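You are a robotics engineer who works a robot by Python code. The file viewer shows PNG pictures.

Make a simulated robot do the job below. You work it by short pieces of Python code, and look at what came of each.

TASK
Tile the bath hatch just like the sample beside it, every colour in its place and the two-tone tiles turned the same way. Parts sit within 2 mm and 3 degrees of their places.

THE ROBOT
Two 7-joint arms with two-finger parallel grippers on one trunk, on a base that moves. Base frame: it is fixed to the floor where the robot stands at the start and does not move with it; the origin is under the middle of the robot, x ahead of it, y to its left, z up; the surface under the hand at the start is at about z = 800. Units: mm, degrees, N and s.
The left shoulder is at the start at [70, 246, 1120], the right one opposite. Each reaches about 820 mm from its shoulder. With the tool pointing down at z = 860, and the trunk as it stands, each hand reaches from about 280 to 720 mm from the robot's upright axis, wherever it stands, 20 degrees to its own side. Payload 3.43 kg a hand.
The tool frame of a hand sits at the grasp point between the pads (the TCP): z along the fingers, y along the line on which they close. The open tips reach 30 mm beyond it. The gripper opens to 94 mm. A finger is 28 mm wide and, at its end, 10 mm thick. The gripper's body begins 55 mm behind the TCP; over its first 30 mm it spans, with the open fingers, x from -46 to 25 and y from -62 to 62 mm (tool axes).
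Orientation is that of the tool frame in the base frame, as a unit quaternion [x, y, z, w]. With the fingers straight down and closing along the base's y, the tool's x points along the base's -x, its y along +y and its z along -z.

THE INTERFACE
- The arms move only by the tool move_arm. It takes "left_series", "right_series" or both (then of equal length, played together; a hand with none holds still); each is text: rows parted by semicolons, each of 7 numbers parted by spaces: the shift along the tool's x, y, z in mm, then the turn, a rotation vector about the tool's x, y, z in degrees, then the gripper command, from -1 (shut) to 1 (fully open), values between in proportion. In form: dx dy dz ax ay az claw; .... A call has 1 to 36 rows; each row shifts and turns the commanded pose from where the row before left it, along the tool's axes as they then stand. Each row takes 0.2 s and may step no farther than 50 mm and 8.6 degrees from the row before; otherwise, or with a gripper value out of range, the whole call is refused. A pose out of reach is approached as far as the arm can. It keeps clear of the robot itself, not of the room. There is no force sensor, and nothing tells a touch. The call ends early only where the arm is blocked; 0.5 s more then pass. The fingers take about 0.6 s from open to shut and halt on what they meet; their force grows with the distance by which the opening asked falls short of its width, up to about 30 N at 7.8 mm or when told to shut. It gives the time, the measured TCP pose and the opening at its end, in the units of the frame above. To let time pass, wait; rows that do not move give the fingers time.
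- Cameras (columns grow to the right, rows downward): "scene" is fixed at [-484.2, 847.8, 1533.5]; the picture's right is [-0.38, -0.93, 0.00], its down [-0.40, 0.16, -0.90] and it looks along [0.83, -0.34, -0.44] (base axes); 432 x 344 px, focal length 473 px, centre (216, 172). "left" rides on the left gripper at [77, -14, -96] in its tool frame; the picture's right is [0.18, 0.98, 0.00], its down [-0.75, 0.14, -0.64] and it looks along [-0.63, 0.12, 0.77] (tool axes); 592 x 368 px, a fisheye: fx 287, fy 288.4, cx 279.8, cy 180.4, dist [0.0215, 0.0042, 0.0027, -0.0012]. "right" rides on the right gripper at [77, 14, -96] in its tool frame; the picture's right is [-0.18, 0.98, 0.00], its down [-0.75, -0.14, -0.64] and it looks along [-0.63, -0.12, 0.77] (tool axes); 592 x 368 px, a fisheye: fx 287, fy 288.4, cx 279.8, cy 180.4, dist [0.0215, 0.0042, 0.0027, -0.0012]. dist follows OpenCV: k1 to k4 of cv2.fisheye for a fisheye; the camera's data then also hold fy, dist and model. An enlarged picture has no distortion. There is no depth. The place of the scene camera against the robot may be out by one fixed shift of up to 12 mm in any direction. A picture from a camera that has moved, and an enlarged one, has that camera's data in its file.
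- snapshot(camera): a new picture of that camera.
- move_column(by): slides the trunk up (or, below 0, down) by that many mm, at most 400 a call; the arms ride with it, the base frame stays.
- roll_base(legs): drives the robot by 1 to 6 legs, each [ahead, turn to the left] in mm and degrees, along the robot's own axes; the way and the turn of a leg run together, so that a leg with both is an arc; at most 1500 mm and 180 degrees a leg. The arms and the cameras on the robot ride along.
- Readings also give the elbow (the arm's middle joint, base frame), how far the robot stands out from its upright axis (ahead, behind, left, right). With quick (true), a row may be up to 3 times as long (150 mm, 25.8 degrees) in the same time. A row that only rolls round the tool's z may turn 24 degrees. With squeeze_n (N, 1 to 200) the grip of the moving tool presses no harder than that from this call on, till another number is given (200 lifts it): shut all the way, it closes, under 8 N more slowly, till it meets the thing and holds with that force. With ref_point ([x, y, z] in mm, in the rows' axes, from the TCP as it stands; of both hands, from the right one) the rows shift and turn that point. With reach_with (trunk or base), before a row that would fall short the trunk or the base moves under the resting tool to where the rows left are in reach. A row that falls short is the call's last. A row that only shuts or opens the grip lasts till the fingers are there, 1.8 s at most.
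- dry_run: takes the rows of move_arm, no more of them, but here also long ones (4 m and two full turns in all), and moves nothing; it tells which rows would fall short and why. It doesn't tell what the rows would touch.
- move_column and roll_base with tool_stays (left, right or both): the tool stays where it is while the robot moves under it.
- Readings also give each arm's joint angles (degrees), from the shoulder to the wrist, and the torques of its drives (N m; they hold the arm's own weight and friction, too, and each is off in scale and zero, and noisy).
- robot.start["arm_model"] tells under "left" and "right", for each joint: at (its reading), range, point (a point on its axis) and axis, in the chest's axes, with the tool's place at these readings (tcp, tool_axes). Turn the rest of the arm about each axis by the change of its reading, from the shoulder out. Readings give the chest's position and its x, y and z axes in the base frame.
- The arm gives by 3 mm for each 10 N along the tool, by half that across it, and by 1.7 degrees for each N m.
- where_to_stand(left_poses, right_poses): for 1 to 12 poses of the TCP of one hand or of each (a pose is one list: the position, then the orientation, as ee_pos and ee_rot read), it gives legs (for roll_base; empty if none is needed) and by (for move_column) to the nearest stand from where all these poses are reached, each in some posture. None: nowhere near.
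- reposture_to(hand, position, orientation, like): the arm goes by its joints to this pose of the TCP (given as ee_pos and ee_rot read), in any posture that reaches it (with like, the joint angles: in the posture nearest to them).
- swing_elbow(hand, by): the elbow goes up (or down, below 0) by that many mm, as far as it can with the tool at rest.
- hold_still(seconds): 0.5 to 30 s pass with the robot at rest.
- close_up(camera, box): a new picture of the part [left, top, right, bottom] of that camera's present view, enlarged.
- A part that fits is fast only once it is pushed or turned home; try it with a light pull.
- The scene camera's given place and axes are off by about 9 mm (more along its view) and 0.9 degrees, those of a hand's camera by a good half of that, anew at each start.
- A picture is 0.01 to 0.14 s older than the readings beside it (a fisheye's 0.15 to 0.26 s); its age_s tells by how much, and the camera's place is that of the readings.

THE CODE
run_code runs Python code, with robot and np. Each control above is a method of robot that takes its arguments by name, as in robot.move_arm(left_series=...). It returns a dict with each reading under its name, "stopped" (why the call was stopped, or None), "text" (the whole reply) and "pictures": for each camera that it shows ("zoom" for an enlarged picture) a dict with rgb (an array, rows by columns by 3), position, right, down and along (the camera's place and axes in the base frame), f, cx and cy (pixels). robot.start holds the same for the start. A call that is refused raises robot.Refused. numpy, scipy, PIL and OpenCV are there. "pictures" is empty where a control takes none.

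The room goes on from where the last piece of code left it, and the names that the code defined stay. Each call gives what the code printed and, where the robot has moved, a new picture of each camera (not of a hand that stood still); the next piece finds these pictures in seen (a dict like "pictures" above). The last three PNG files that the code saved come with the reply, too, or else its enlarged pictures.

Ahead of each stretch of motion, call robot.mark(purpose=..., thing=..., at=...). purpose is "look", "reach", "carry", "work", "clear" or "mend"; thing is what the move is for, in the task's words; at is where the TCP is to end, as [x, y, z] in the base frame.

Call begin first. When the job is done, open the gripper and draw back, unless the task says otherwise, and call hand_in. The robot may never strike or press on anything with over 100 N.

Request:
begin()

```text
The code runs in /workdir/runs/start0.
clock: 0.0
left_ee_pos: [490.1, 321.8, 1062.7]
left_ee_rot: [0.0, 1.0, 0.0, 0.0]
left_opening: 93.8
left_joint angles: [161.8, 2.8, -9.7, 99.9, 20.6, -72.6, 9.9]
left_joint torques: [7.44, -1.48, 1.25, -5.91, -0.01, -0.17, 0.13]
left_elbow: [189.9, 263.6, 1384.9]
right_ee_pos: [524.7, -56.5, 1144.7]
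right_ee_rot: [0.001, 1.0, 0.001, 0.0]
right_opening: 94.1
right_joint angles: [138.1, 11.8, 55.3, 73.1, 106.5, 106.9, -168.6]
right_joint torques: [14.61, 2.9, 6.65, -5.02, -0.35, 0.06, 0.01]
right_elbow: [272.7, -283.2, 1321.9]
trunk travel left (down, up): [-700.0, 140.0]
robot x, y, heading: [-2.8, -1.5, -0.3]
stands out: [577.0, 272.0, 382.0, 360.0]
chest position: [-0.4, -0.4, 1119.4]
chest axes: [[1.0, 0.0, -0.0001], [0.0, 1.0, -0.0001], [0.0001, 0.0001, 1.0]]
at 0 s; pictures: scene, right, left
```

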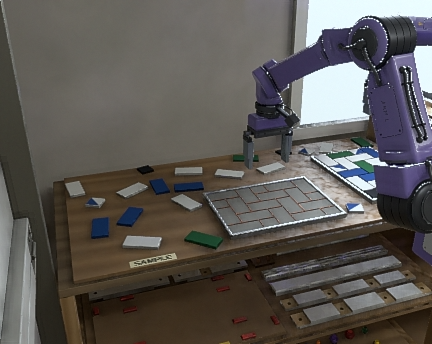

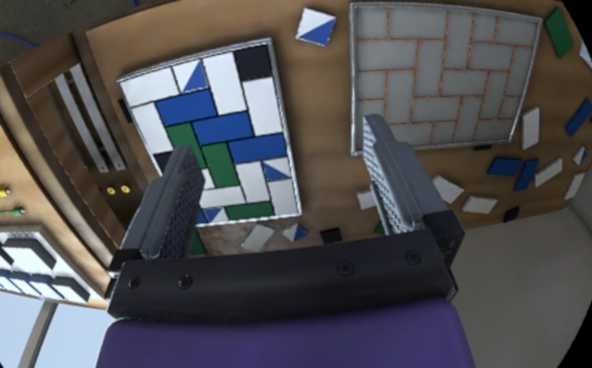

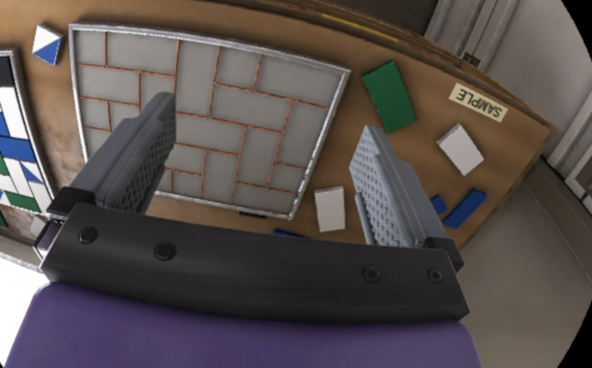

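```python
import json
from PIL import Image
print({k:v for k,v in robot.start.items() if k not in ('pictures',)})
for k,v in robot.start['pictures'].items():
    print(k,{a:b for a,b in v.items() if a!='rgb'})
a=robot.close_up(camera='scene',box=[50,120,230,290])
b=robot.close_up(camera='scene',box=[200,110,400,270])
print(a['text'])
print({k:v for k,v in a['pictures']['zoom'].items() if k!='rgb'},a['pictures']['zoom']['rgb'].shape)
```

```text
{'stopped': None, 'text': 'clock: 0.0\nleft_ee_pos: [490.1, 321.8, 1062.7]\nleft_ee_rot: [0.0, 1.0, 0.0, 0.0]\nleft_opening: 93.8\nleft_joint angles: [161.8, 2.8, -9.7, 99.9, 20.6, -72.6, 9.9]\nleft_joint torques: [7.44, -1.48, 1.25, -5.91, -0.01, -0.17, 0.13]\nleft_elbow: [189.9, 263.6, 1384.9]\nright_ee_pos: [524.7, -56.5, 1144.7]\nright_ee_rot: [0.001, 1.0, 0.001, 0.0]\nright_opening: 94.1\nright_joint angles: [138.1, 11.8, 55.3, 73.1, 106.5, 106.9, -168.6]\nright_joint torques: [14.61, 2.9, 6.65, -5.02, -0.35, 0.06, 0.01]\nright_elbow: [272.7, -283.2, 1321.9]\ntrunk travel left (down, up): [-700.0, 140.0]\nrobot x, y, heading: [-2.8, -1.5, -0.3]\nstands out: [577.0, 272.0, 382.0, 360.0]\nchest position: [-0.4, -0.4, 1119.4]\nchest axes: [[1.0, 0.0, -0.0001], [0.0, 1.0, -0.0001], [0.0001, 0.0001, 1.0]]', 'clock': 0.0, 'left_ee_pos': [490.1, 321.8, 1062.7], 'left_ee_rot': [0.0, 1.0, 0.0, 0.0], 'left_opening': 93.8, 'left_joint angles': [161.8, 2.8, -9.7, 99.9, 20.6, -72.6, 9.9], 'left_joint torques': [7.44, -1.48, 1.25, -5.91, -0.01, -0.17, 0.13], 'left_elbow': [189.9, 263.6, 1384.9], 'right_ee_pos': [524.7, -56.5, 1144.7], 'right_ee_rot': [0.001, 1.0, 0.001, 0.0], 'right_opening': 94.1, 'right_joint angles': [138.1, 11.8, 55.3, 73.1, 106.5, 106.9, -168.6], 'right_joint torques': [14.61, 2.9, 6.65, -5.02, -0.35, 0.06, 0.01], 'right_elbow':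 [272.7, -283.2, 1321.9], 'trunk travel left (down, up)': [-700.0, 140.0], 'robot x, y, heading': [-2.8, -1.5, -0.3], 'stands out': [577.0, 272.0, 382.0, 360.0], 'chest position': [-0.4, -0.4, 1119.4], 'chest axes': [[1.0, 0.0, -0.0001], [0.0, 1.0, -0.0001], [0.0001, 0.0001, 1.0]], 'arm_model': {'left': {'at': [161.78, 2.8, -9.7, 99.92, 20.61, -72.57, 9.86], 'range': [[-66.0, 170.0], [-23.0, 147.0], [-147.0, 147.0], [2.0, 144.0], [-164.0, 164.0], [-164.0, 164.0], [-172.0, 172.0]], 'point': [[69.8, 177.0, 0.1], [69.8, 246.2, 0.1], [96.9, 250.4, 82.5], [187.9, 265.3, 265.4], [294.5, 284.5, 240.8], [491.4, 320.3, 132.8], [491.5, 320.3, 77.8]], 'axis': [[0.0, -1.0, -0.0001], [-0.9499, 0.0, 0.3125], [-0.3121, -0.0488, -0.9488], [-0.1751, 0.9845, 0.007], [-0.866, -0.1574, 0.4746], [-0.1484, -0.8532, 0.5], [-0.0002, -0.0002, 1.0]], 'slides': [False, False, False, False, False, False, False], 'tcp': [491.5, 320.3, -57.2], 'tool_axes': [[-1.0, 0.0, -0.0002], [0.0, 1.0, 0.0002], [0.0002, 0.0002, -1.0]]}, 'right': {'at': [138.11, 11.81, 55.33, 73.11, 106.5, 106.9, -168.59], 'range': [[-66.0, 170.0], [-23.0, 147.0], [-147.0, 147.0], [2.0, 144.0], [-164.0, 164.0], [-164.0, 164.0], [-172.0, 172.0]], 'point': [[69.8, -177.1, 0.1], [69.8, -246.4, 0.1], [126.6, -264.1, 63.4], [274.9, -281.8, 203.5], [364.1, -218.4, 223.0], [523.9, -56.7, 215.8], [523.9, -56.7, 160.8]], 'axis': [[0.0, -1.0, -0.0001], [0.7446, 0.0, -0.6676], [0.6534, -0.2047, 0.7288], [-0.5346, 0.5568, 0.6358], [0.7026, 0.7108, -0.0317], [-0.1699, 0.8493, -0.4998], [0.0003, 0.0005, -1.0]], 'slides': [False, False, False, False, False, False, False], 'tcp': [523.9, -56.7, 25.8], 'tool_axes': [[-1.0, 0.0015, -0.0003], [0.0015, 1.0, 0.0005], [0.0003, 0.0005, -1.0]]}}}
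scene {'position': array([-484.2,  847.8, 1533.5]), 'right': array([-0.3764, -0.9265,  0.    ]), 'down': array([-0.4043,  0.1643, -0.8998]), 'along': array([ 0.8336, -0.3387, -0.4364]), 'f': 472.6, 'cx': 216.0, 'cy': 172.0, 'age_s': 0.118}
right {'position': array([ 447.6,  -40.8, 1242.1]), 'right': array([0.1862, 0.9825, 0.0015]), 'down': array([ 0.7531, -0.1436,  0.642 ]), 'along': array([ 0.631 , -0.1184, -0.7667]), 'f': 287.0, 'cx': 279.8, 'cy': 180.4, 'fy': 288.4, 'dist': array([ 0.0215,  0.0042,  0.0027, -0.0012]), 'model': 'fisheye', 'age_s': 0.172}
left {'position': array([ 414.1,  305.7, 1159.7]), 'right': array([-1.857e-01,  9.826e-01,  5.000e-04]), 'down': array([0.7527, 0.1419, 0.6429]), 'along': array([ 0.6316,  0.1198, -0.766 ]), 'f': 287.0, 'cx': 279.8, 'cy': 180.4, 'fy': 288.4, 'dist': array([ 0.0215,  0.0042,  0.0027, -0.0012]), 'model': 'fisheye', 'age_s': 0.245}
2.02 times; it has an f, cx and cy of its own
{'position': array([-484.2,  847.8, 1533.5]), 'right': array([-0.3764, -0.9265,  0.    ]), 'down': array([-0.4043,  0.1643, -0.8998]), 'along': array([ 0.8336, -0.3387, -0.4364]), 'f': 956.3, 'cx': 369.8, 'cy': 105.2, 'age_s': 0.118} (344, 432, 3)
at 0 s; pictures: 002_zoom.png, 003_zoom.png
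```

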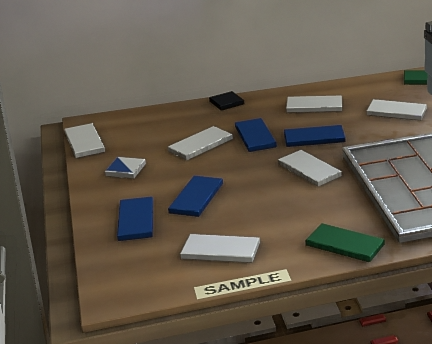

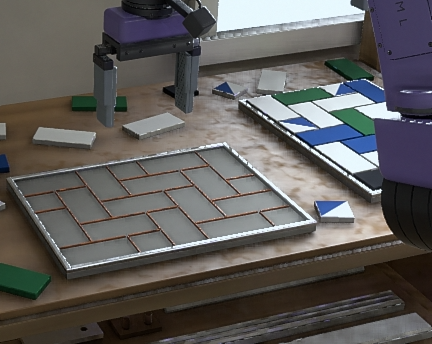

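```python
a=robot.close_up(camera='right',box=[100,20,320,240])
b=robot.close_up(camera='right',box=[330,0,560,170])
c=robot.close_up(camera='left',box=[50,0,370,230])
for q in (a,b,c):
    print(q['text'])
    print({k:v for k,v in q['pictures']['zoom'].items() if k!='rgb'},q['pictures']['zoom']['rgb'].shape)
```

```text
2.14 times; it has an f, cx and cy of its own
{'position': array([ 447.6,  -40.8, 1242.1]), 'right': array([0.1862, 0.9825, 0.0015]), 'down': array([ 0.7531, -0.1436,  0.642 ]), 'along': array([ 0.631 , -0.1184, -0.7667]), 'f': 614.3, 'cx': 495.7, 'cy': 442.4, 'age_s': 0.172} (592, 592, 3)
1.32 times; it has an f, cx and cy of its own
{'position': array([ 447.6,  -40.8, 1242.1]), 'right': array([0.1862, 0.9825, 0.0015]), 'down': array([ 0.7531, -0.1436,  0.642 ]), 'along': array([ 0.631 , -0.1184, -0.7667]), 'f': 379.4, 'cx': -67.2, 'cy': 513.8, 'age_s': 0.172} (592, 592, 3)
1.31 times; it has an f, cx and cy of its own
{'position': array([ 414.1,  305.7, 1159.7]), 'right': array([-1.857e-01,  9.826e-01,  5.000e-04]), 'down': array([0.7527, 0.1419, 0.6429]), 'along': array([ 0.6316,  0.1198, -0.766 ]), 'f': 376.5, 'cx': 451.7, 'cy': 431.0, 'age_s': 0.245} (592, 592, 3)
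at 0 s; pictures: 004_zoom.png, 005_zoom.png, 006_zoom.png
```

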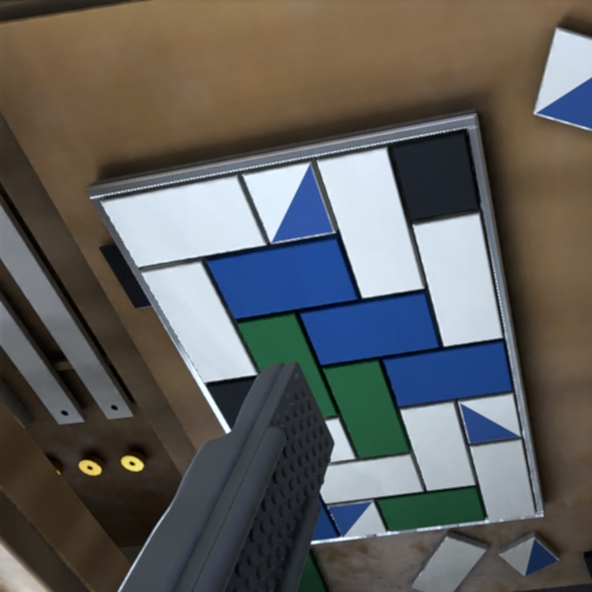

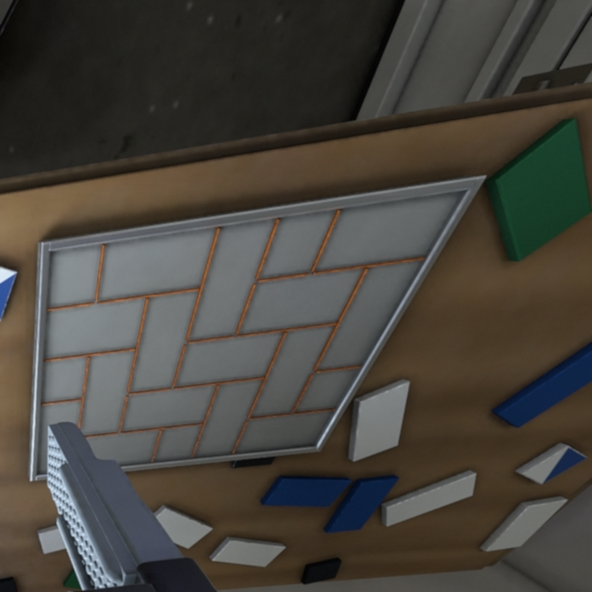

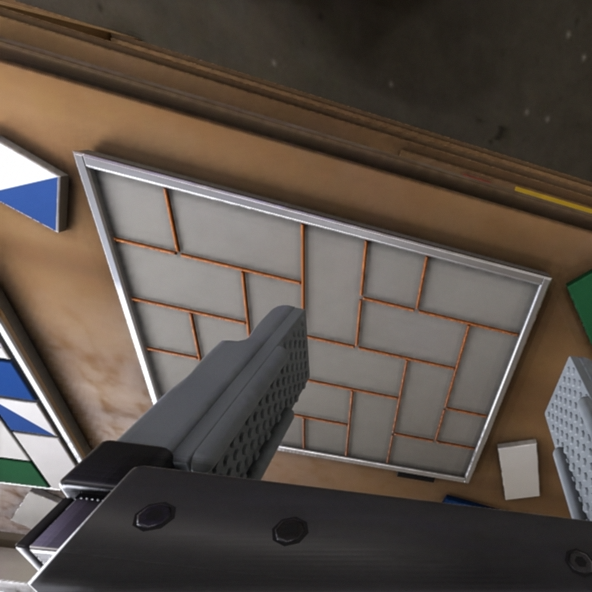

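```python
import cv2, numpy as np
from PIL import Image, ImageDraw
from scipy.spatial.transform import Rotation as Rot
def proj(cam,P):
    P=np.asarray(P,float); d=P-np.asarray(cam['position'])
    x=d@np.asarray(cam['right']); y=d@np.asarray(cam['down']); z=d@np.asarray(cam['along'])
    if cam.get('model')=='fisheye':
        r=np.hypot(x,y); th=np.arctan2(r,z); k=cam['dist']
        td=th*(1+k[0]*th**2+k[1]*th**4+k[2]*th**6+k[3]*th**8)
        s=td/np.maximum(r,1e-9)
        return np.stack([cam['cx']+cam['f']*x*s,cam['cy']+cam['fy']*y*s],-1)
    z=np.where(z>1e-6,z,1e-6)
    return np.stack([cam['cx']+cam['f']*x/z,cam['cy']+cam.get('fy',cam['f'])*y/z],-1)
def ray(cam,uv):
    uv=np.asarray(uv,float)
    a=(uv[...,0]-cam['cx'])/cam['f']; b=(uv[...,1]-cam['cy'])/cam.get('fy',cam['f'])
    if cam.get('model')=='fisheye':
        td=np.hypot(a,b); th=td.copy(); k=cam['dist']
        for _ in range(10):
            th=td/(1+k[0]*th**2+k[1]*th**4+k[2]*th**6+k[3]*th**8)
        s=np.sin(th)/np.maximum(td,1e-9); x,y,z=a*s,b*s,np.cos(th)
    else: x,y,z=a,b,np.ones_like(a)
    d=x[...,None]*np.asarray(cam['right'])+y[...,None]*np.asarray(cam['down'])+z[...,None]*np.asarray(cam['along'])
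    return d/np.linalg.norm(d,axis=-1,keepdims=True)
def hit(cam,uv,z):
    d=ray(cam,uv); p=np.asarray(cam['position'])
    return p+d*((z-p[2])/d[...,2])[...,None]
def ortho(cam,x0,x1,y0,y1,z,s=1.0,grid=50):
    # picture: up = +x, left = +y
    H=int((x1-x0)*s);W=int((y1-y0)*s)
    X=x1-(np.arange(H)+.5)/s;Y=y1-(np.arange(W)+.5)/s
    P=np.stack([np.repeat(X[:,None],W,1),np.repeat(Y[None],H,0),np.full((H,W),z)],-1)
    uv=proj(cam,P).astype(np.float32)
    im=cv2.remap(cam['rgb'],uv[...,0]+PO,uv[...,1]+PO,cv2.INTER_CUBIC)
    if grid:
        im=im.copy()
        for x in np.arange(np.ceil(x0/grid)*grid,x1,grid):
            r=int((x1-x)*s); cv2.line(im,(0,r),(8,r),(255,255,0),1); cv2.putText(im,str(int(x)),(10,r+4),0,0.35,(255,255,0),1)
            for y in np.arange(np.ceil(y0/grid)*grid,y1,grid):
                cv2.circle(im,(int((y1-y)*s),r),1,(255,0,255),-1)
        for y in np.arange(np.ceil(y0/grid)*grid,y1,grid):
            c=int((y1-y)*s); cv2.line(im,(c,0),(c,8),(255,255,0),1); cv2.putText(im,str(int(y)),(c-10,20),0,0.35,(255,255,0),1)
    return im
PO=-0.5
def save(im,n): Image.fromarray(im).save(n)
S0=robot.start['pictures']
for k in ('scene','right','left'):
    save(ortho(S0[k],300,1000,-450,800,805,1.0),f'o_{k}.png')
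```

```text
at 0 s; pictures: o_scene.png, o_right.png, o_left.png
```

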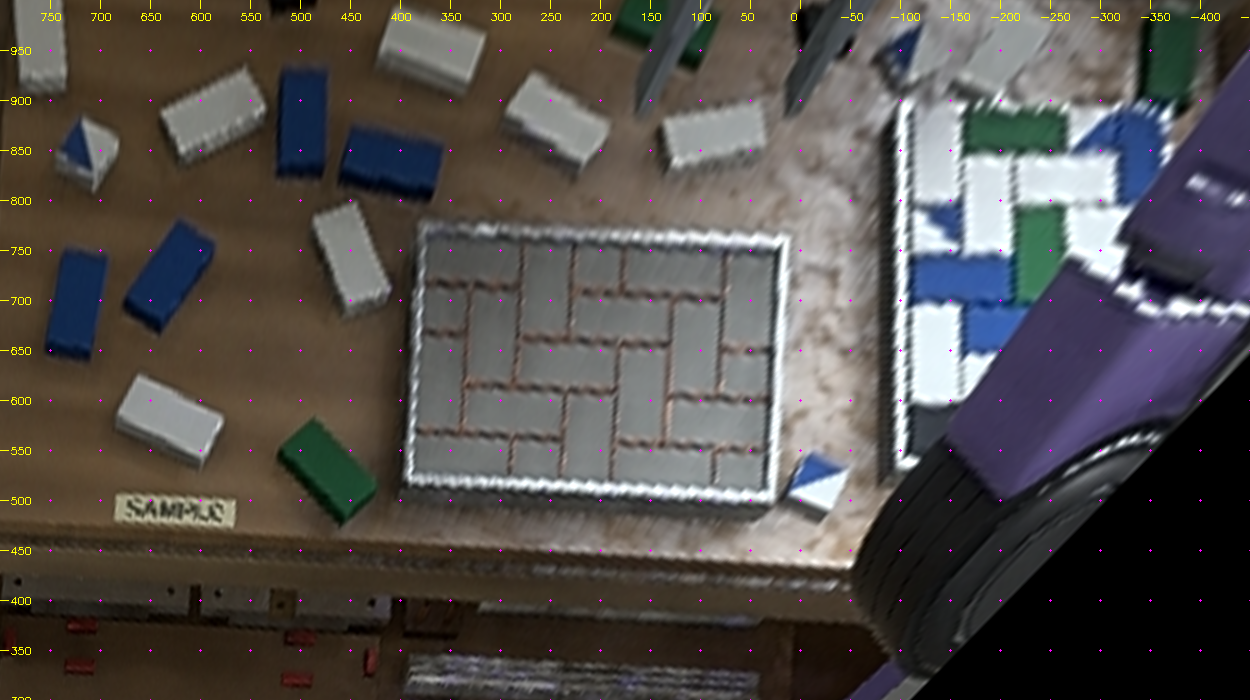

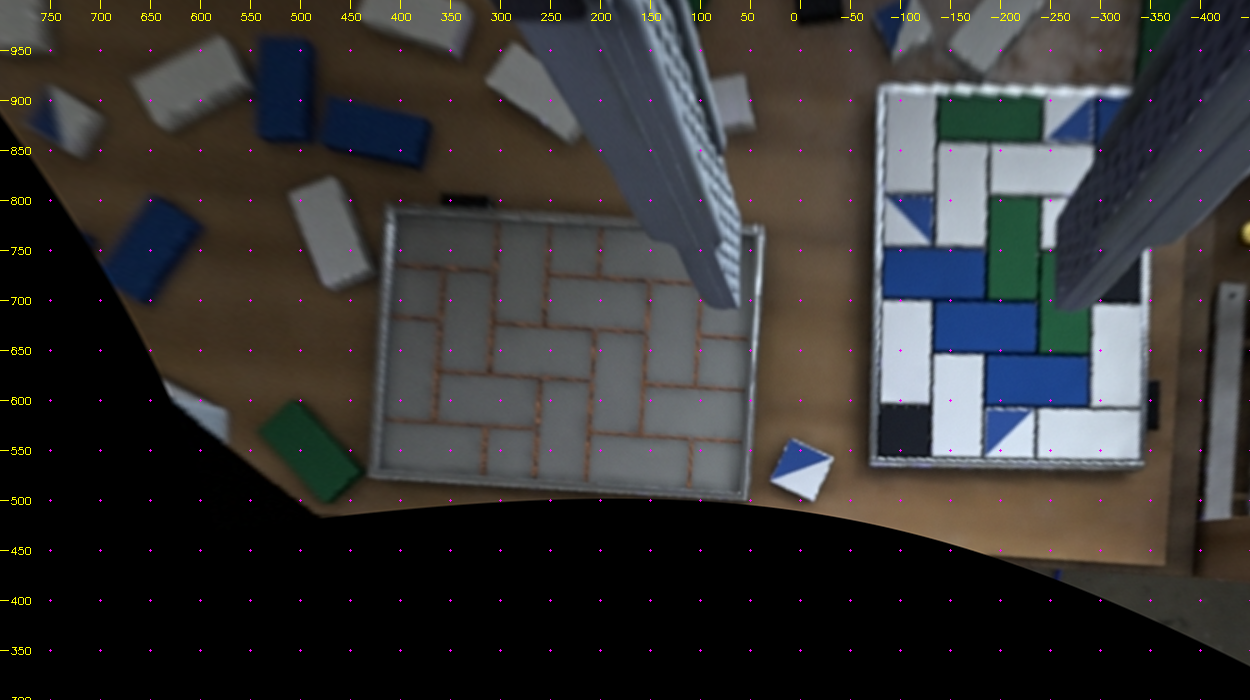

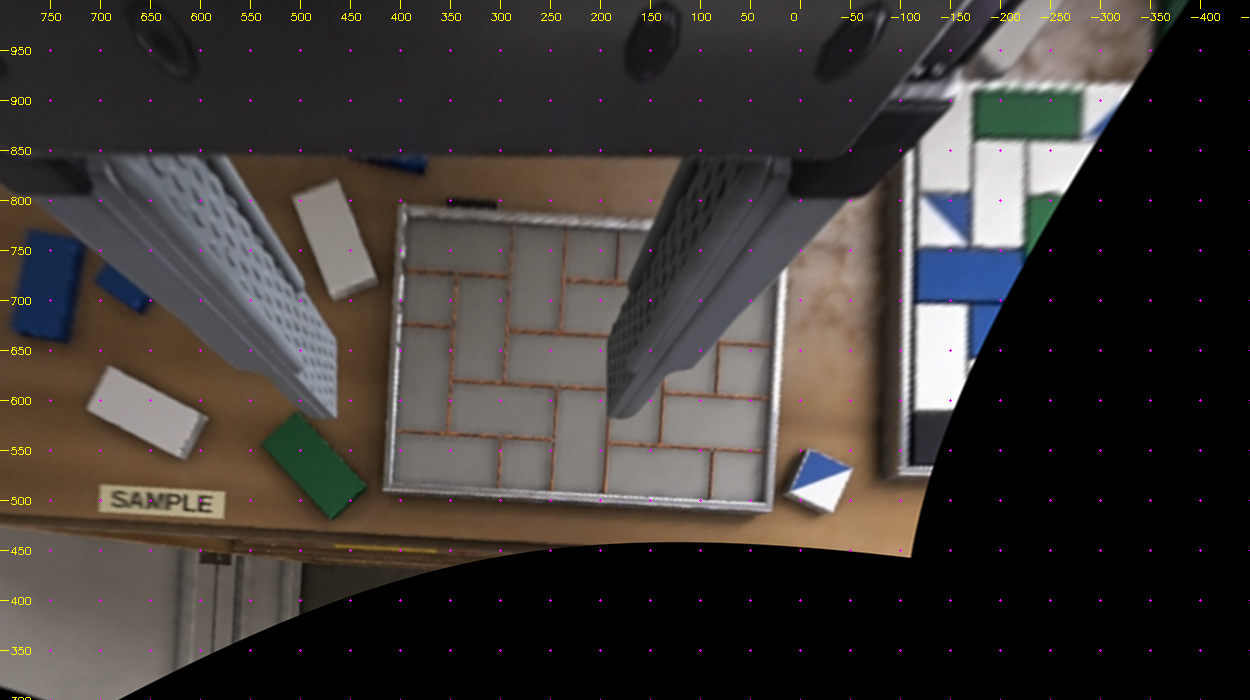

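```python
def zoom(cam,box):
    return robot.close_up(camera=cam,box=[int(round(b)) for b in box])['pictures']['zoom']
z1=zoom('left',[20,10,120,110]); z2=zoom('left',[270,45,370,145]); z3=zoom('left',[345,50,435,140])
for z in (z1,z2,z3): print(z['f'],z['cx'],z['cy'],z['position'])
```

```text
717.0 1043.8 735.6 [ 414.1  305.7 1159.7]
1485.5 63.5 775.0 [ 414.1  305.7 1159.7]
1445.0 -335.9 787.1 [ 414.1  305.7 1159.7]
at 0 s; pictures: 007_zoom.png, 008_zoom.png, 009_zoom.png
```

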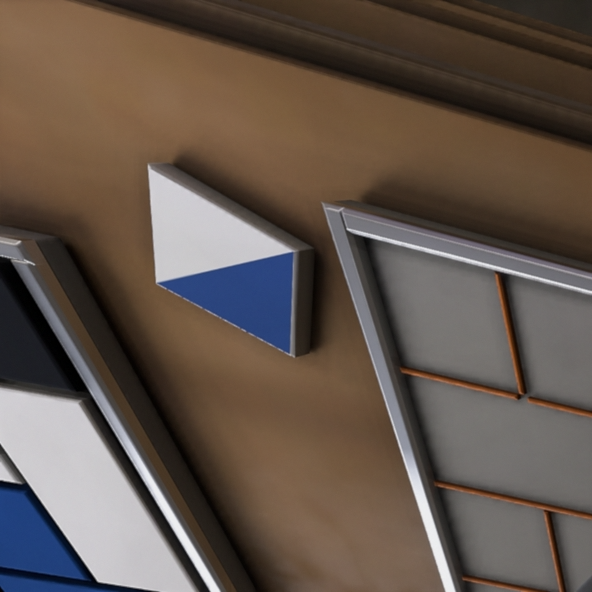

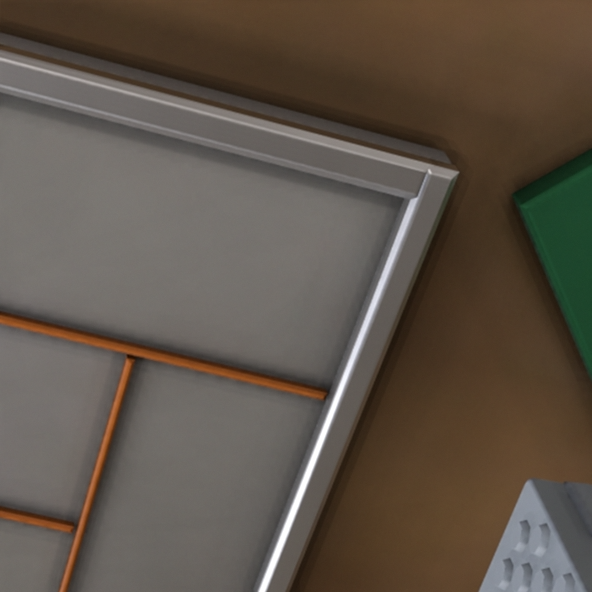

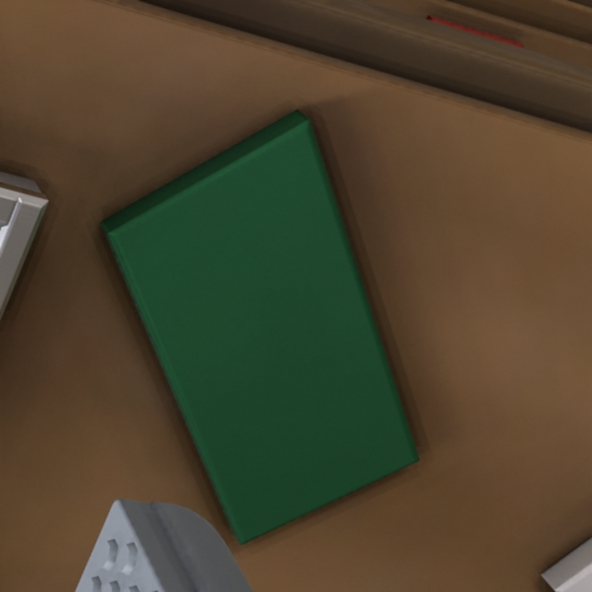

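```python
import time,pickle
t=time.time()
def grab(cam,boxes): return [zoom(cam,b) for b in boxes]
def tiles_of(x0,y0,x1,y1,nx,ny,ov=6):
    xs=np.linspace(x0,x1,nx+1);ys=np.linspace(y0,y1,ny+1)
    return [[max(0,xs[i]-ov),max(0,ys[j]-ov),min(592,xs[i+1]+ov),min(368,ys[j+1]+ov)] for j in range(ny) for i in range(nx)]
ZL0=grab('left',tiles_of(0,0,560,260,6,3))
ZR0=grab('right',tiles_of(100,0,586,270,6,3))
ZS0=grab('scene',[[x,y,x+80,y+64] for y in (130,180,225) for x in (55,125,195,265,335)])
print(time.time()-t)
print([round(z['f']) for z in ZL0]);print([round(z['f']) for z in ZR0]);print([round(z['f']) for z in ZS0])
def mosaic(pics,x0,x1,y0,y1,z,s=1.0,grid=50,frame=None):
    H=int((x1-x0)*s);W=int((y1-y0)*s)
    X=x1-(np.arange(H)+.5)/s;Y=y1-(np.arange(W)+.5)/s
    P=np.stack([np.repeat(X[:,None],W,1),np.repeat(Y[None],H,0),np.full((H,W),float(z))],-1)
    if frame is not None: P=P@frame[:3,:3].T+frame[:3,3]
    out=np.zeros((H,W,3),np.uint8);best=np.zeros((H,W))
    for c in pics:
        uv=proj(c,P).astype(np.float32);h,w=c['rgb'].shape[:2]
        im=cv2.remap(c['rgb'],uv[...,0]+PO,uv[...,1]+PO,cv2.INTER_LINEAR)
        m=np.minimum(np.minimum(uv[...,0],w-uv[...,0]),np.minimum(uv[...,1],h-uv[...,1]))
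        sc=np.where((m>2)&(im.sum(-1)>0),c['f']*(1+np.minimum(m,40)/40),0)
        k=sc>best; out[k]=im[k]; best[k]=sc[k]
    if grid:
        for x in np.arange(np.ceil(x0/grid)*grid,x1,grid):
            r=int((x1-x)*s); cv2.putText(out,str(int(x)),(2,r+4),0,0.35,(255,255,0),1)
            for y in np.arange(np.ceil(y0/grid)*grid,y1,grid):
                cv2.circle(out,(int((y1-y)*s),r),1,(255,0,255),-1)
        for y in np.arange(np.ceil(y0/grid)*grid,y1,grid):
            c=int((y1-y)*s); cv2.putText(out,str(int(y)),(c-10,12),0,0.35,(255,255,0),1)
    return out
save(mosaic(ZS0,420,1080,-450,800,820,1.1),'m_scene.png')
save(mosaic(ZR0,420,1080,-450,800,820,1.1),'m_right.png')
save(mosaic(ZL0,420,1080,-450,800,820,1.1),'m_left.png')
```

```text
62.68238830566406
[600, 987, 1360, 1359, 986, 332, 770, 1163, 1501, 1501, 1161, 709, 794, 1186, 1516, 1514, 1185, 731]
[1110, 1316, 1383, 1210, 875, 334, 1332, 1548, 1589, 1472, 1087, 629, 1334, 1550, 1589, 1476, 1089, 631]
[2540, 2540, 2540, 2540, 2540, 2540, 2540, 2540, 2540, 2540, 2540, 2540, 2540, 2540, 2540]
at 0 s; pictures: m_scene.png, m_right.png, m_left.png
```

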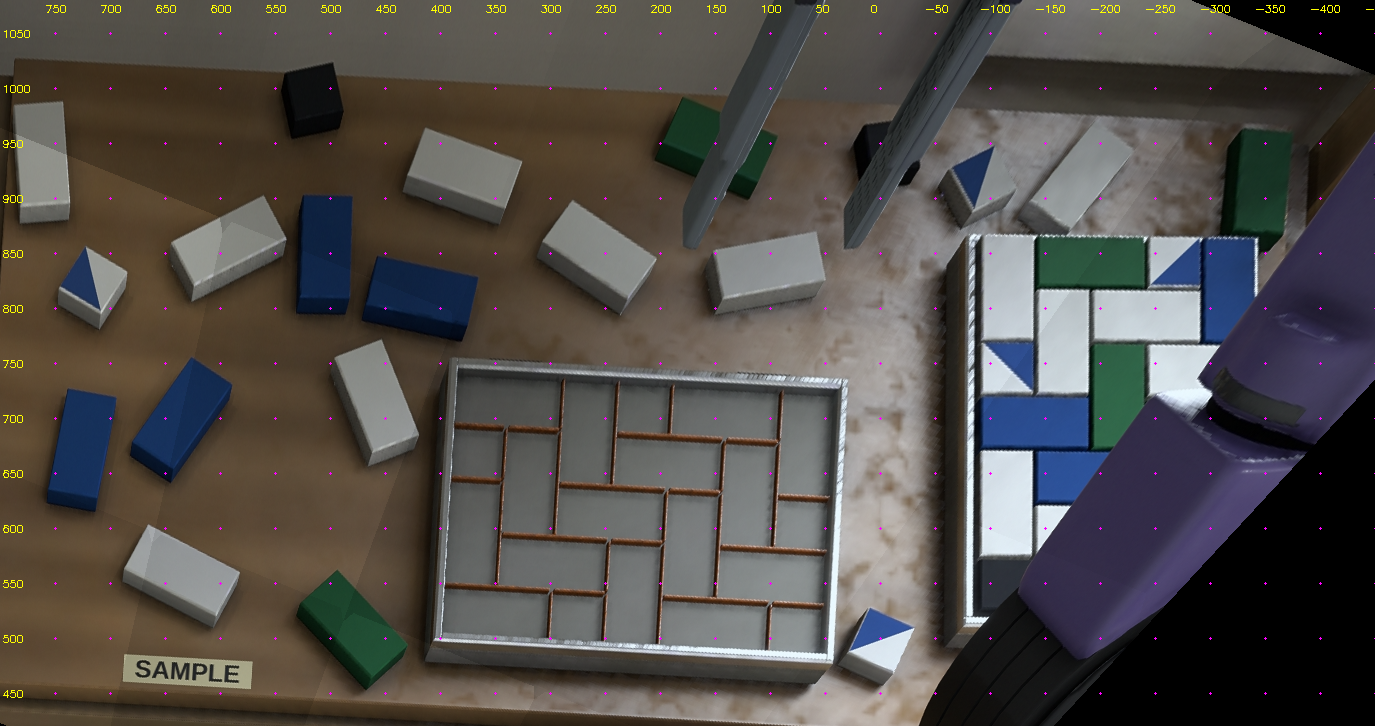

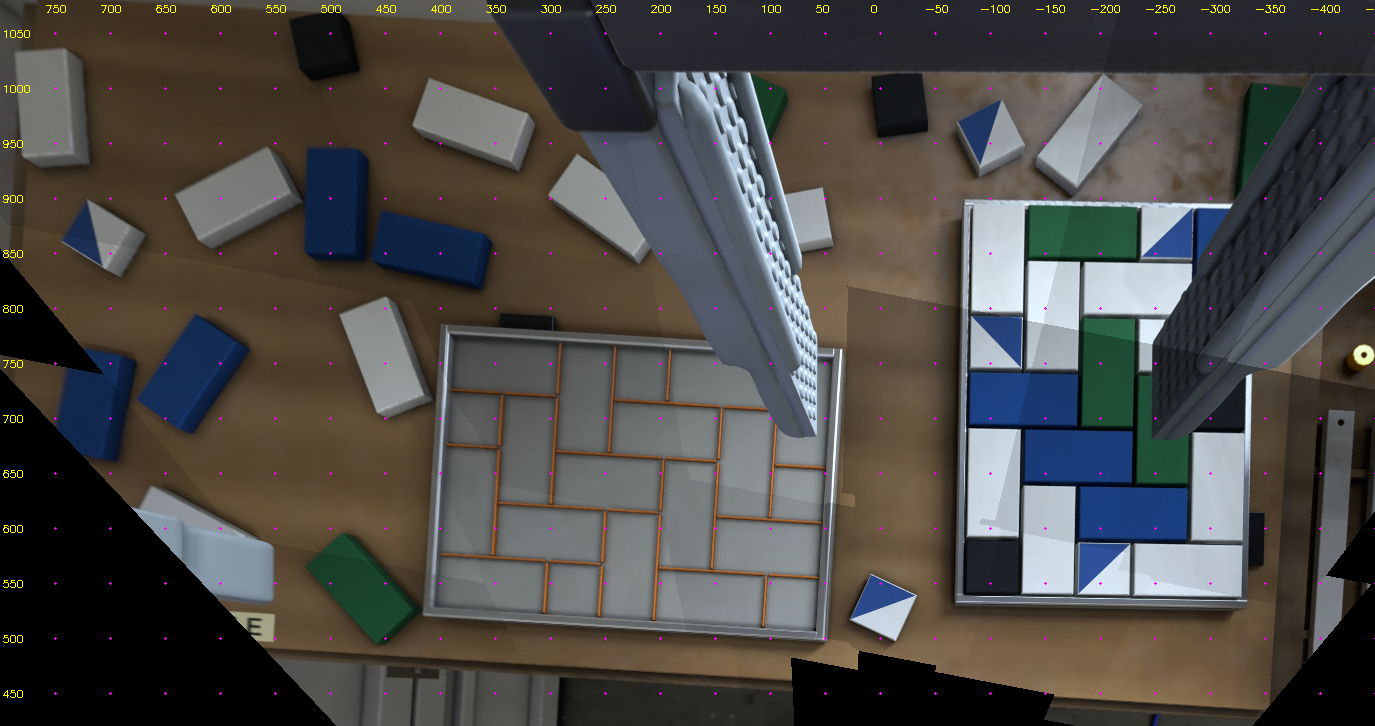

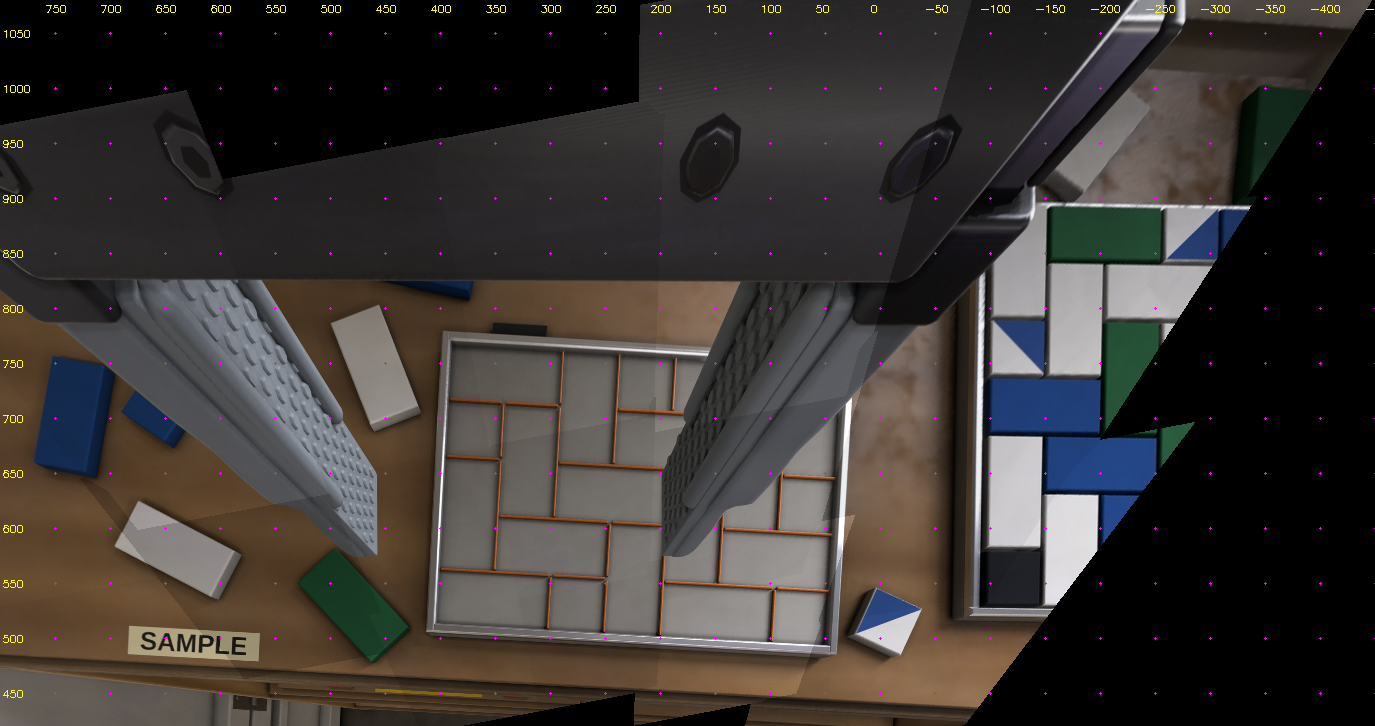

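```python
from scipy.optimize import least_squares
from scipy import ndimage as ndi
LAY=["AABCDDE","FGBHHIE","JGKKLIM","JNNOLPP","QQROSST"]
COL=dict(A='blue',B='white',C='black',D='white',E='white',F='two',G='white',H='green',I='blue',J='green',K='green',L='blue',M='two',N='white',O='blue',P='white',Q='white',R='two',S='white',T='black')
SEG=[] # unit-pitch segments (axis, const, lo, hi); axis 0: line u=const ; axis 1: line v=const
for r in range(5):
    for c in range(7):
        if r<4 and LAY[r][c]!=LAY[r+1][c]: SEG.append((0,1.5-r,2.5-c,3.5-c))
        if c<6 and LAY[r][c]!=LAY[r][c+1]: SEG.append((1,2.5-c,1.5-r,2.5-r))
def Tmat(p,R):
    T=np.eye(4);T[:3,:3]=R;T[:3,3]=p;return T
def Rz(a): return Rot.from_euler('z',a,degrees=True).as_matrix()
def hatchT(h): return Tmat(h[:3],Rz(h[3]))
def camT(c): 
    R=np.stack([c['right'],c['down'],c['along']],1);U,_,Vt=np.linalg.svd(R);return Tmat(c['position'],U@Vt)
def withT(c,T):
    d=dict(c);d['position']=T[:3,3];d['right']=T[:3,0];d['down']=T[:3,1];d['along']=T[:3,2];return d
def dT(v): return Tmat(v[:3],Rot.from_rotvec(np.radians(v[3:6])).as_matrix())
def orange(rgb):
    a=rgb.astype(np.float32);return (a[...,0]-a[...,2])/(a.sum(-1)+30)
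def rib_obs(pics,Tc,Th,p,win=6,step=0.16,segs=None):
    # returns rows: ray dir in camera frame (3), axis, const, along
    out=[]
    for c in pics:
        cc=withT(c,Tc);O=orange(c['rgb']);h,w=O.shape
        ts=np.arange(-win,win+.01,0.1)
        for (ax,k,lo,hi) in (segs or SEG):
            for s in np.arange(lo+0.18,hi-0.17,step):
                P=np.zeros((len(ts),3));P[:,ax]=k*p+ts;P[:,1-ax]=s*p
                uv=proj(cc,P@Th[:3,:3].T+Th[:3,3])+PO
                if uv.min()<3 or uv[:,0].max()>w-4 or uv[:,1].max()>h-4: continue
                pr=ndi.map_coordinates(O,[uv[:,1],uv[:,0]],order=1)
                bg=np.percentile(pr,15);pk=pr.max()
                if pk-bg<0.12 or bg>0.09: continue
                m=pr>bg+0.4*(pk-bg);lab,n=ndi.label(m)
                if n!=1 or m[0] or m[-1]: continue
                i=np.where(m)[0]
                if not(1.0<len(i)*0.1<8): continue
                q=(uv[i[0]]+uv[i[-1]])/2-PO
                d=np.array([(q[0]-c['cx'])/c['f'],(q[1]-c['cy'])/c['f'],1.]);d/=np.linalg.norm(d)
                out.append([*d,ax,k,s,len(i)*0.1])
    return np.array(out)
def rib_res(ob,Tc,Th,p):
    M=np.linalg.inv(Th)@Tc;d=ob[:,:3]@M[:3,:3].T;o=M[:3,3]
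    X=o+d*(-o[2]/d[:,2])[:,None];ax=ob[:,3].astype(int)
    return X[np.arange(len(ob)),ax]-ob[:,4]*p
init={'scene':[616,220,820,-2.5],'right':[643,222,820,-2.8],'left':[633,218,820,-2.8]}
P0={'scene':ZS0,'right':ZR0,'left':ZL0};OB0={};REL={}
for k in P0:
    Tc=camT(P0[k][0]);Th=hatchT(np.array(init[k],float))
    for win in (12,7,6):
        ob=rib_obs(P0[k],Tc,Th,50.,win)
        T0=Tc.copy()
        r=least_squares(lambda v:np.r_[rib_res(ob,T0@dT(v),Th,50.),v[:3]/100,v[3:]/10],np.zeros(6),loss='soft_l1',f_scale=0.3)
        Tc=T0@dT(r.x)
    OB0[k]=ob;res=rib_res(ob,Tc,Th,50.)
    Th2=camT(P0[k][0])@np.linalg.inv(Tc)@Th
    print(k,len(ob),'rms',res.std().round(3),'width',np.median(ob[ob[:,3]==0,6]),np.median(ob[ob[:,3]==1,6]),'hatch',Th2[:3,3].round(1),Rot.from_matrix(Th2[:3,:3]).as_rotvec(degrees=True).round(2))
dn=[0,1,0,0]
for lp in ([[960,760,840]+dn],[[1010,510,840]+dn],[[960,760,840]+dn,[510,300,840]+dn],[[800,250,840]+dn]):
    try: 
        r=robot.where_to_stand(left_poses=lp);print(lp,r['text'])
    except Exception as e: print(e)
```

```text
scene 272 rms 0.089 width 4.9 2.6 hatch [622.1 214.4 812.6] [-0.31  0.68 -3.76]
right 426 rms 0.115 width 3.1 4.1000000000000005 hatch [640.6 223.7 818.7] [-0.09 -0.11 -3.6 ]
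left 264 rms 0.067 width 3.1 2.4000000000000004 hatch [624.4 220.7 827.1] [ 0.32 -0.27 -3.15]
[[960, 760, 840, 0, 1, 0, 0]] legs: [[0.0, 76.0], [618.5, 0.0], [0.0, -136.0]]
by: -100.0
[[1010, 510, 840, 0, 1, 0, 0]] legs: None
by: None
[[960, 760, 840, 0, 1, 0, 0], [510, 300, 840, 0, 1, 0, 0]] legs: [[0.0, 76.0], [618.5, 0.0], [0.0, -136.0]]
by: 0.0
[[800, 250, 840, 0, 1, 0, 0]] legs: [[0.0, 45.0], [212.1, 0.0], [0.0, -75.0]]
by: 0.0
at 0 s; pictures: scene
```

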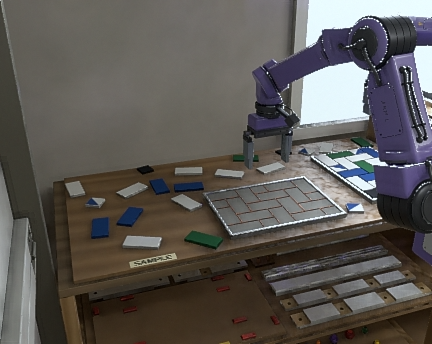

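```python
H0=np.array([630.,221,822,-3.4]);Th0=hatchT(H0)
TC0={}
for k in P0:
    T0=Th0@np.linalg.inv(hatchT(np.array(init[k],float)))@camT(P0[k][0])
    r=least_squares(lambda v:rib_res(OB0[k],T0@dT(v),Th0,50.),np.zeros(6),loss='soft_l1',f_scale=0.3)
    TC0[k]=T0@dT(r.x)
    D=np.linalg.inv(camT(P0[k][0]))@TC0[k]
    print(k,TC0[k][:3,3].round(1),D[:3,3].round(1),Rot.from_matrix(D[:3,:3]).as_rotvec(degrees=True).round(2))
PP={k:[withT(c,TC0[k]) for c in P0[k]] for k in P0}
ims={k:mosaic(PP[k],420,1080,-450,800,820,1.1) for k in PP}
for k in ims: save(ims[k],f'm_{k}.png')
```

```text
scene [-488.8  843.8 1532.7] [ 5.4  1.9 -2.2] [ 0.53 -0.56  0.31]
right [ 438.7  -44.9 1245.3] [-5.7 -4.  -7.5] [ 0.13  0.19 -0.1 ]
left [ 421.6  308.8 1155.1] [1.6 3.2 8.7] [ 0.33 -0.36  0.03]
at 0 s; pictures: m_scene.png, m_right.png, m_left.png
```

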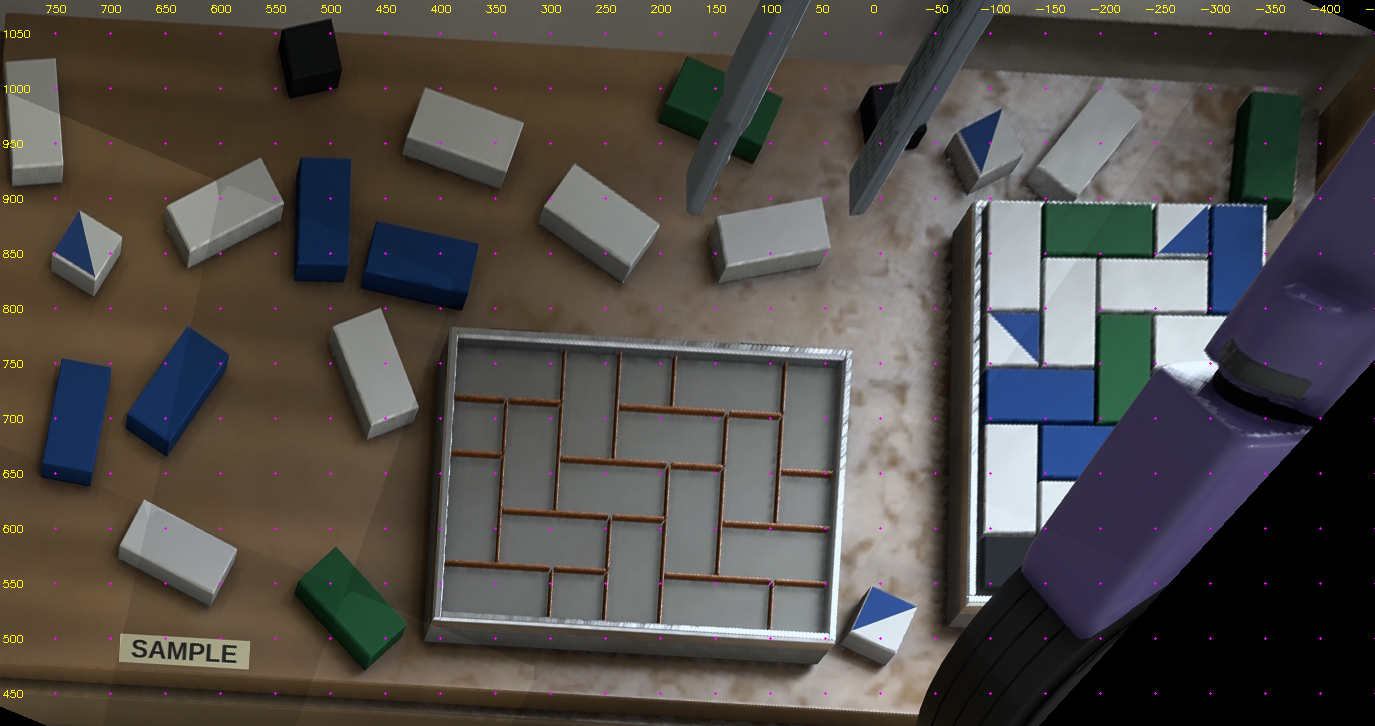

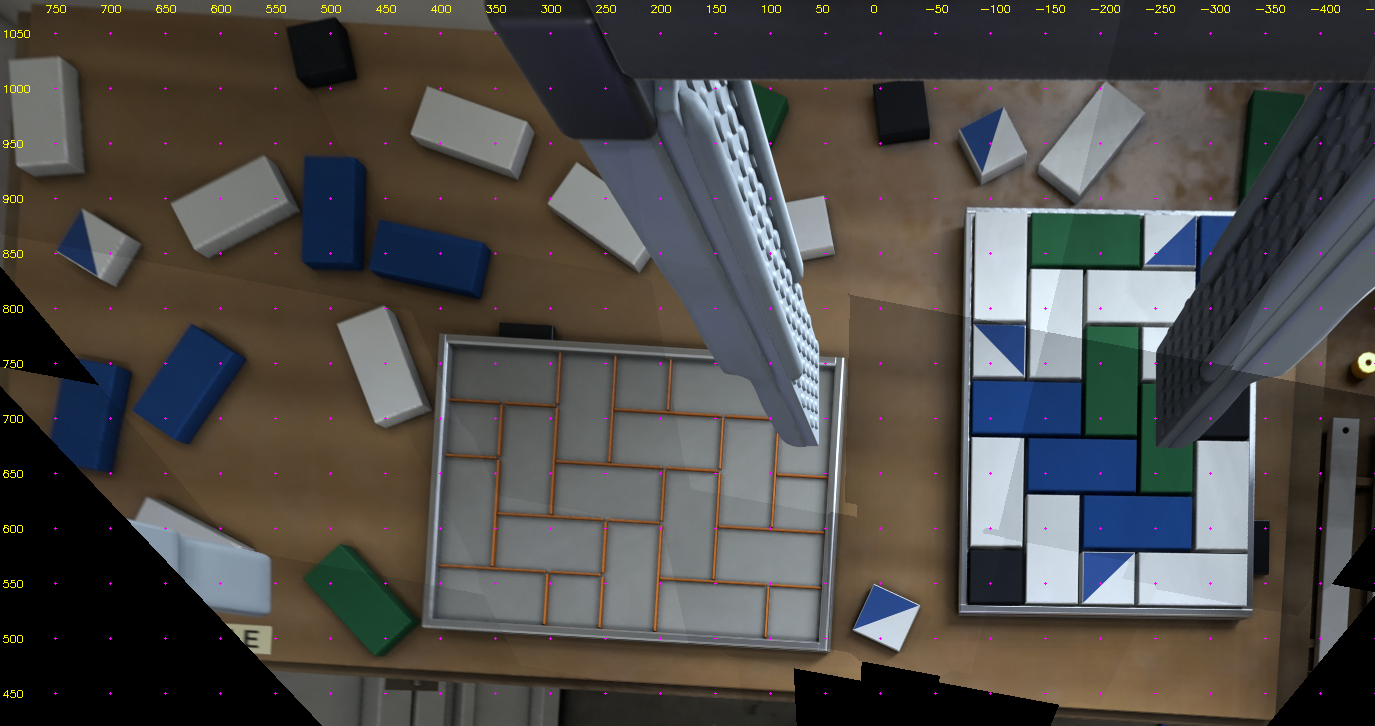

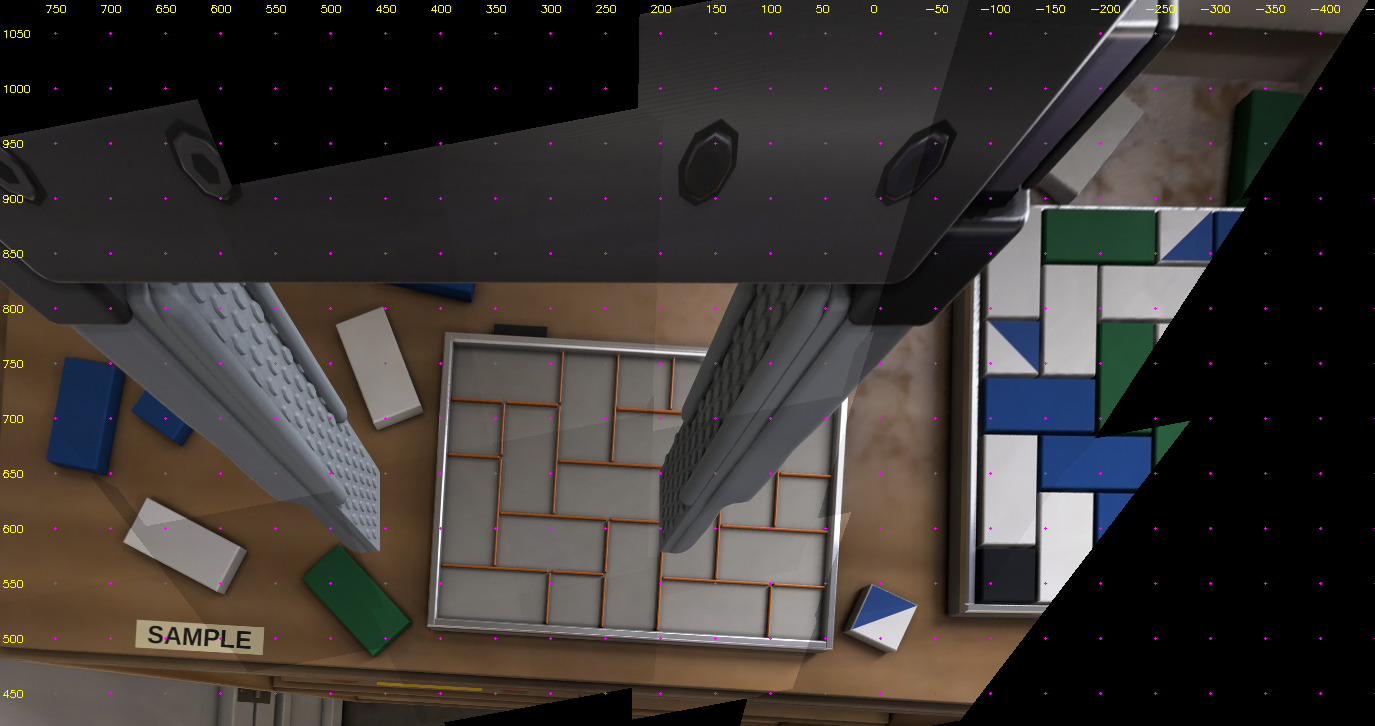

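```python
TILES=dict(W1=(584.5,638,62),G1=(535.5,479,45),B1=(704.5,729,-9.5),B2=(732,638,-35),W2=(747,459,21),TT3=(857,720.5,102),W3=(894.5,595.5,-63),W4=(978,769.5,3.8),B3=(888,505.5,-2),B4=(846,416,78),K1=(1035.5,517,12),W5=(962.6,377,70),W6=(884.5,253,55),W7=(870,98,-80),G2=(989,143,67),K2=(983,-19,3),TT2=(952.7,-102,73),W8=(954,-193,-39),G3=(948,-356,-6),TT1=(519,-6,19))
def legs_to_pose(legs,st=(0,0,0)):
    x,y,h=st
    for a,t in legs:
        if abs(t)<1e-6: x+=a*np.cos(np.radians(h));y+=a*np.sin(np.radians(h))
        else:
            R=a/np.radians(t);x+=R*(np.sin(np.radians(h+t))-np.sin(np.radians(h)));y+=-R*(np.cos(np.radians(h+t))-np.cos(np.radians(h)));h+=t
    return np.round([x,y,h],1)
t=time.time()
for hand,pts in (('left',[(990,517),(1000,600),(1000,300),(989,143),(983,-19),(952,-102),(948,-356),(1020,760),(1035,517)]),('right',[(989,143),(983,-19),(948,-356),(990,517),(900,-356)])):
    for p in pts:
        r=robot.where_to_stand(**{hand+'_poses':[[p[0],p[1],842]+dn]})
        print(hand,p,None if r['legs'] is None else legs_to_pose(r['legs']),r['by'],round(time.time()-t))
AM=robot.start['arm_model']
def fk(hand,q,allp=False):
    m=AM[hand];T=np.eye(4);pts=[]
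    for i in range(7):
        p=np.array(m['point'][i]);a=np.array(m['axis'][i]);a=a/np.linalg.norm(a)
        pts.append(T[:3,:3]@p+T[:3,3])
        R=Rot.from_rotvec(a*np.radians(q[i]-m['at'][i])).as_matrix()
        T=T@Tmat(p-R@p,R)
    E=T@Tmat(m['tcp'],np.array(m['tool_axes']).T)
    return (E,np.array(pts)) if allp else E
for e in (2,10,20,30,60,100,144):
    q=list(AM['left']['at']);q[3]=e;E,p=fk('left',q,True);print(e,np.linalg.norm(p[5]-p[1]).round(1))
```

```text
left (990, 517) None None 1
left (1000, 600) None None 2
left (1000, 300) None None 2
left (989, 143) [150. 150. -60.] -100.0 3
left (983, -19) None None 4
left (952, -102) None None 5
left (948, -356) None None 5
left (1020, 760) None None 6
left (1035, 517) None None 7
right (989, 143) [150. 150.  60.] -100.0 8
right (983, -19) [150. 150.  60.] -100.0 8
right (948, -356) None None 9
right (990, 517) None None 10
right (900, -356) [  74.9 -225.1   60. ] -100.0 11
2 624.9
10 626.7
20 624.8
30 618.1
60 570.5
100 447.9
144 252.9
at 0 s; pictures: scene
```

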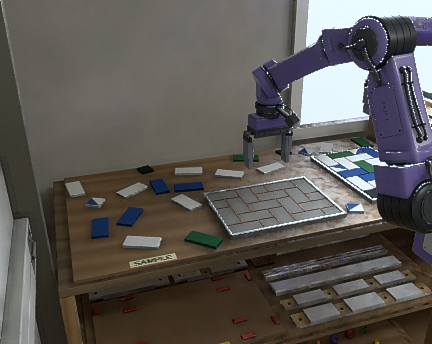

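```python
def probe(x,y,h,rad=570):
    R=Rz(h);q=list((Rot.from_matrix(R)*Rot.from_quat(dn)).as_quat())
    out={}
    for hand,s in (('left',1),('right',-1)):
        L=[]
        for a in (0,60,110):
            p=np.array([70+rad*np.cos(np.radians(a)),s*(246+rad*np.sin(np.radians(a))),0])
            w=R@p+np.array([x,y,930.])
            L.append([float(v) for v in w]+[float(v) for v in q])
        out[hand+'_poses']=L
    r=robot.where_to_stand(**out)
    return None if r['legs'] is None else legs_to_pose(r['legs'])
t=time.time()
for c in [(150,150,-60),(150,150,0),(150,150,-90),(150,300,-60),(150,450,-60),(150,600,-60),(150,0,0),(150,0,60),(150,0,90),(150,-150,60),(225,600,-60),(225,300,0),(225,150,0),(150,450,0),(150,300,0),(150,75,0),(75,-225,60),(150,300,-90),(150,600,-90),(300,600,-90),(150,150,-75)]:
    print(c,probe(*c),round(time.time()-t))
```

```text
(150, 150, -60) [150. 150. -60.] 0
(150, 150, 0) [150. 150.   0.] 1
(150, 150, -90) None 1
(150, 300, -60) [150.2 299.9 -60. ] 2
(150, 450, -60) [149.7 450.1 -60. ] 2
(150, 600, -60) [149.6 600.1 -60. ] 3
(150, 0, 0) None 3
(150, 0, 60) None 4
(150, 0, 90) None 4
(150, -150, 60) None 5
(225, 600, -60) None 5
(225, 300, 0) None 6
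(225, 150, 0) None 6
(150, 450, 0) [149.7 450.1   0. ] 7
(150, 300, 0) [150.2 299.9   0. ] 7
(150, 75, 0) None 8
(75, -225, 60) [  74.9 -225.1   60. ] 8
(150, 300, -90) None 9
(150, 600, -90) [149.6 600.1 -90. ] 9
(300, 600, -90) None 10
(150, 150, -75) None 10
at 0 s; pictures: scene
```

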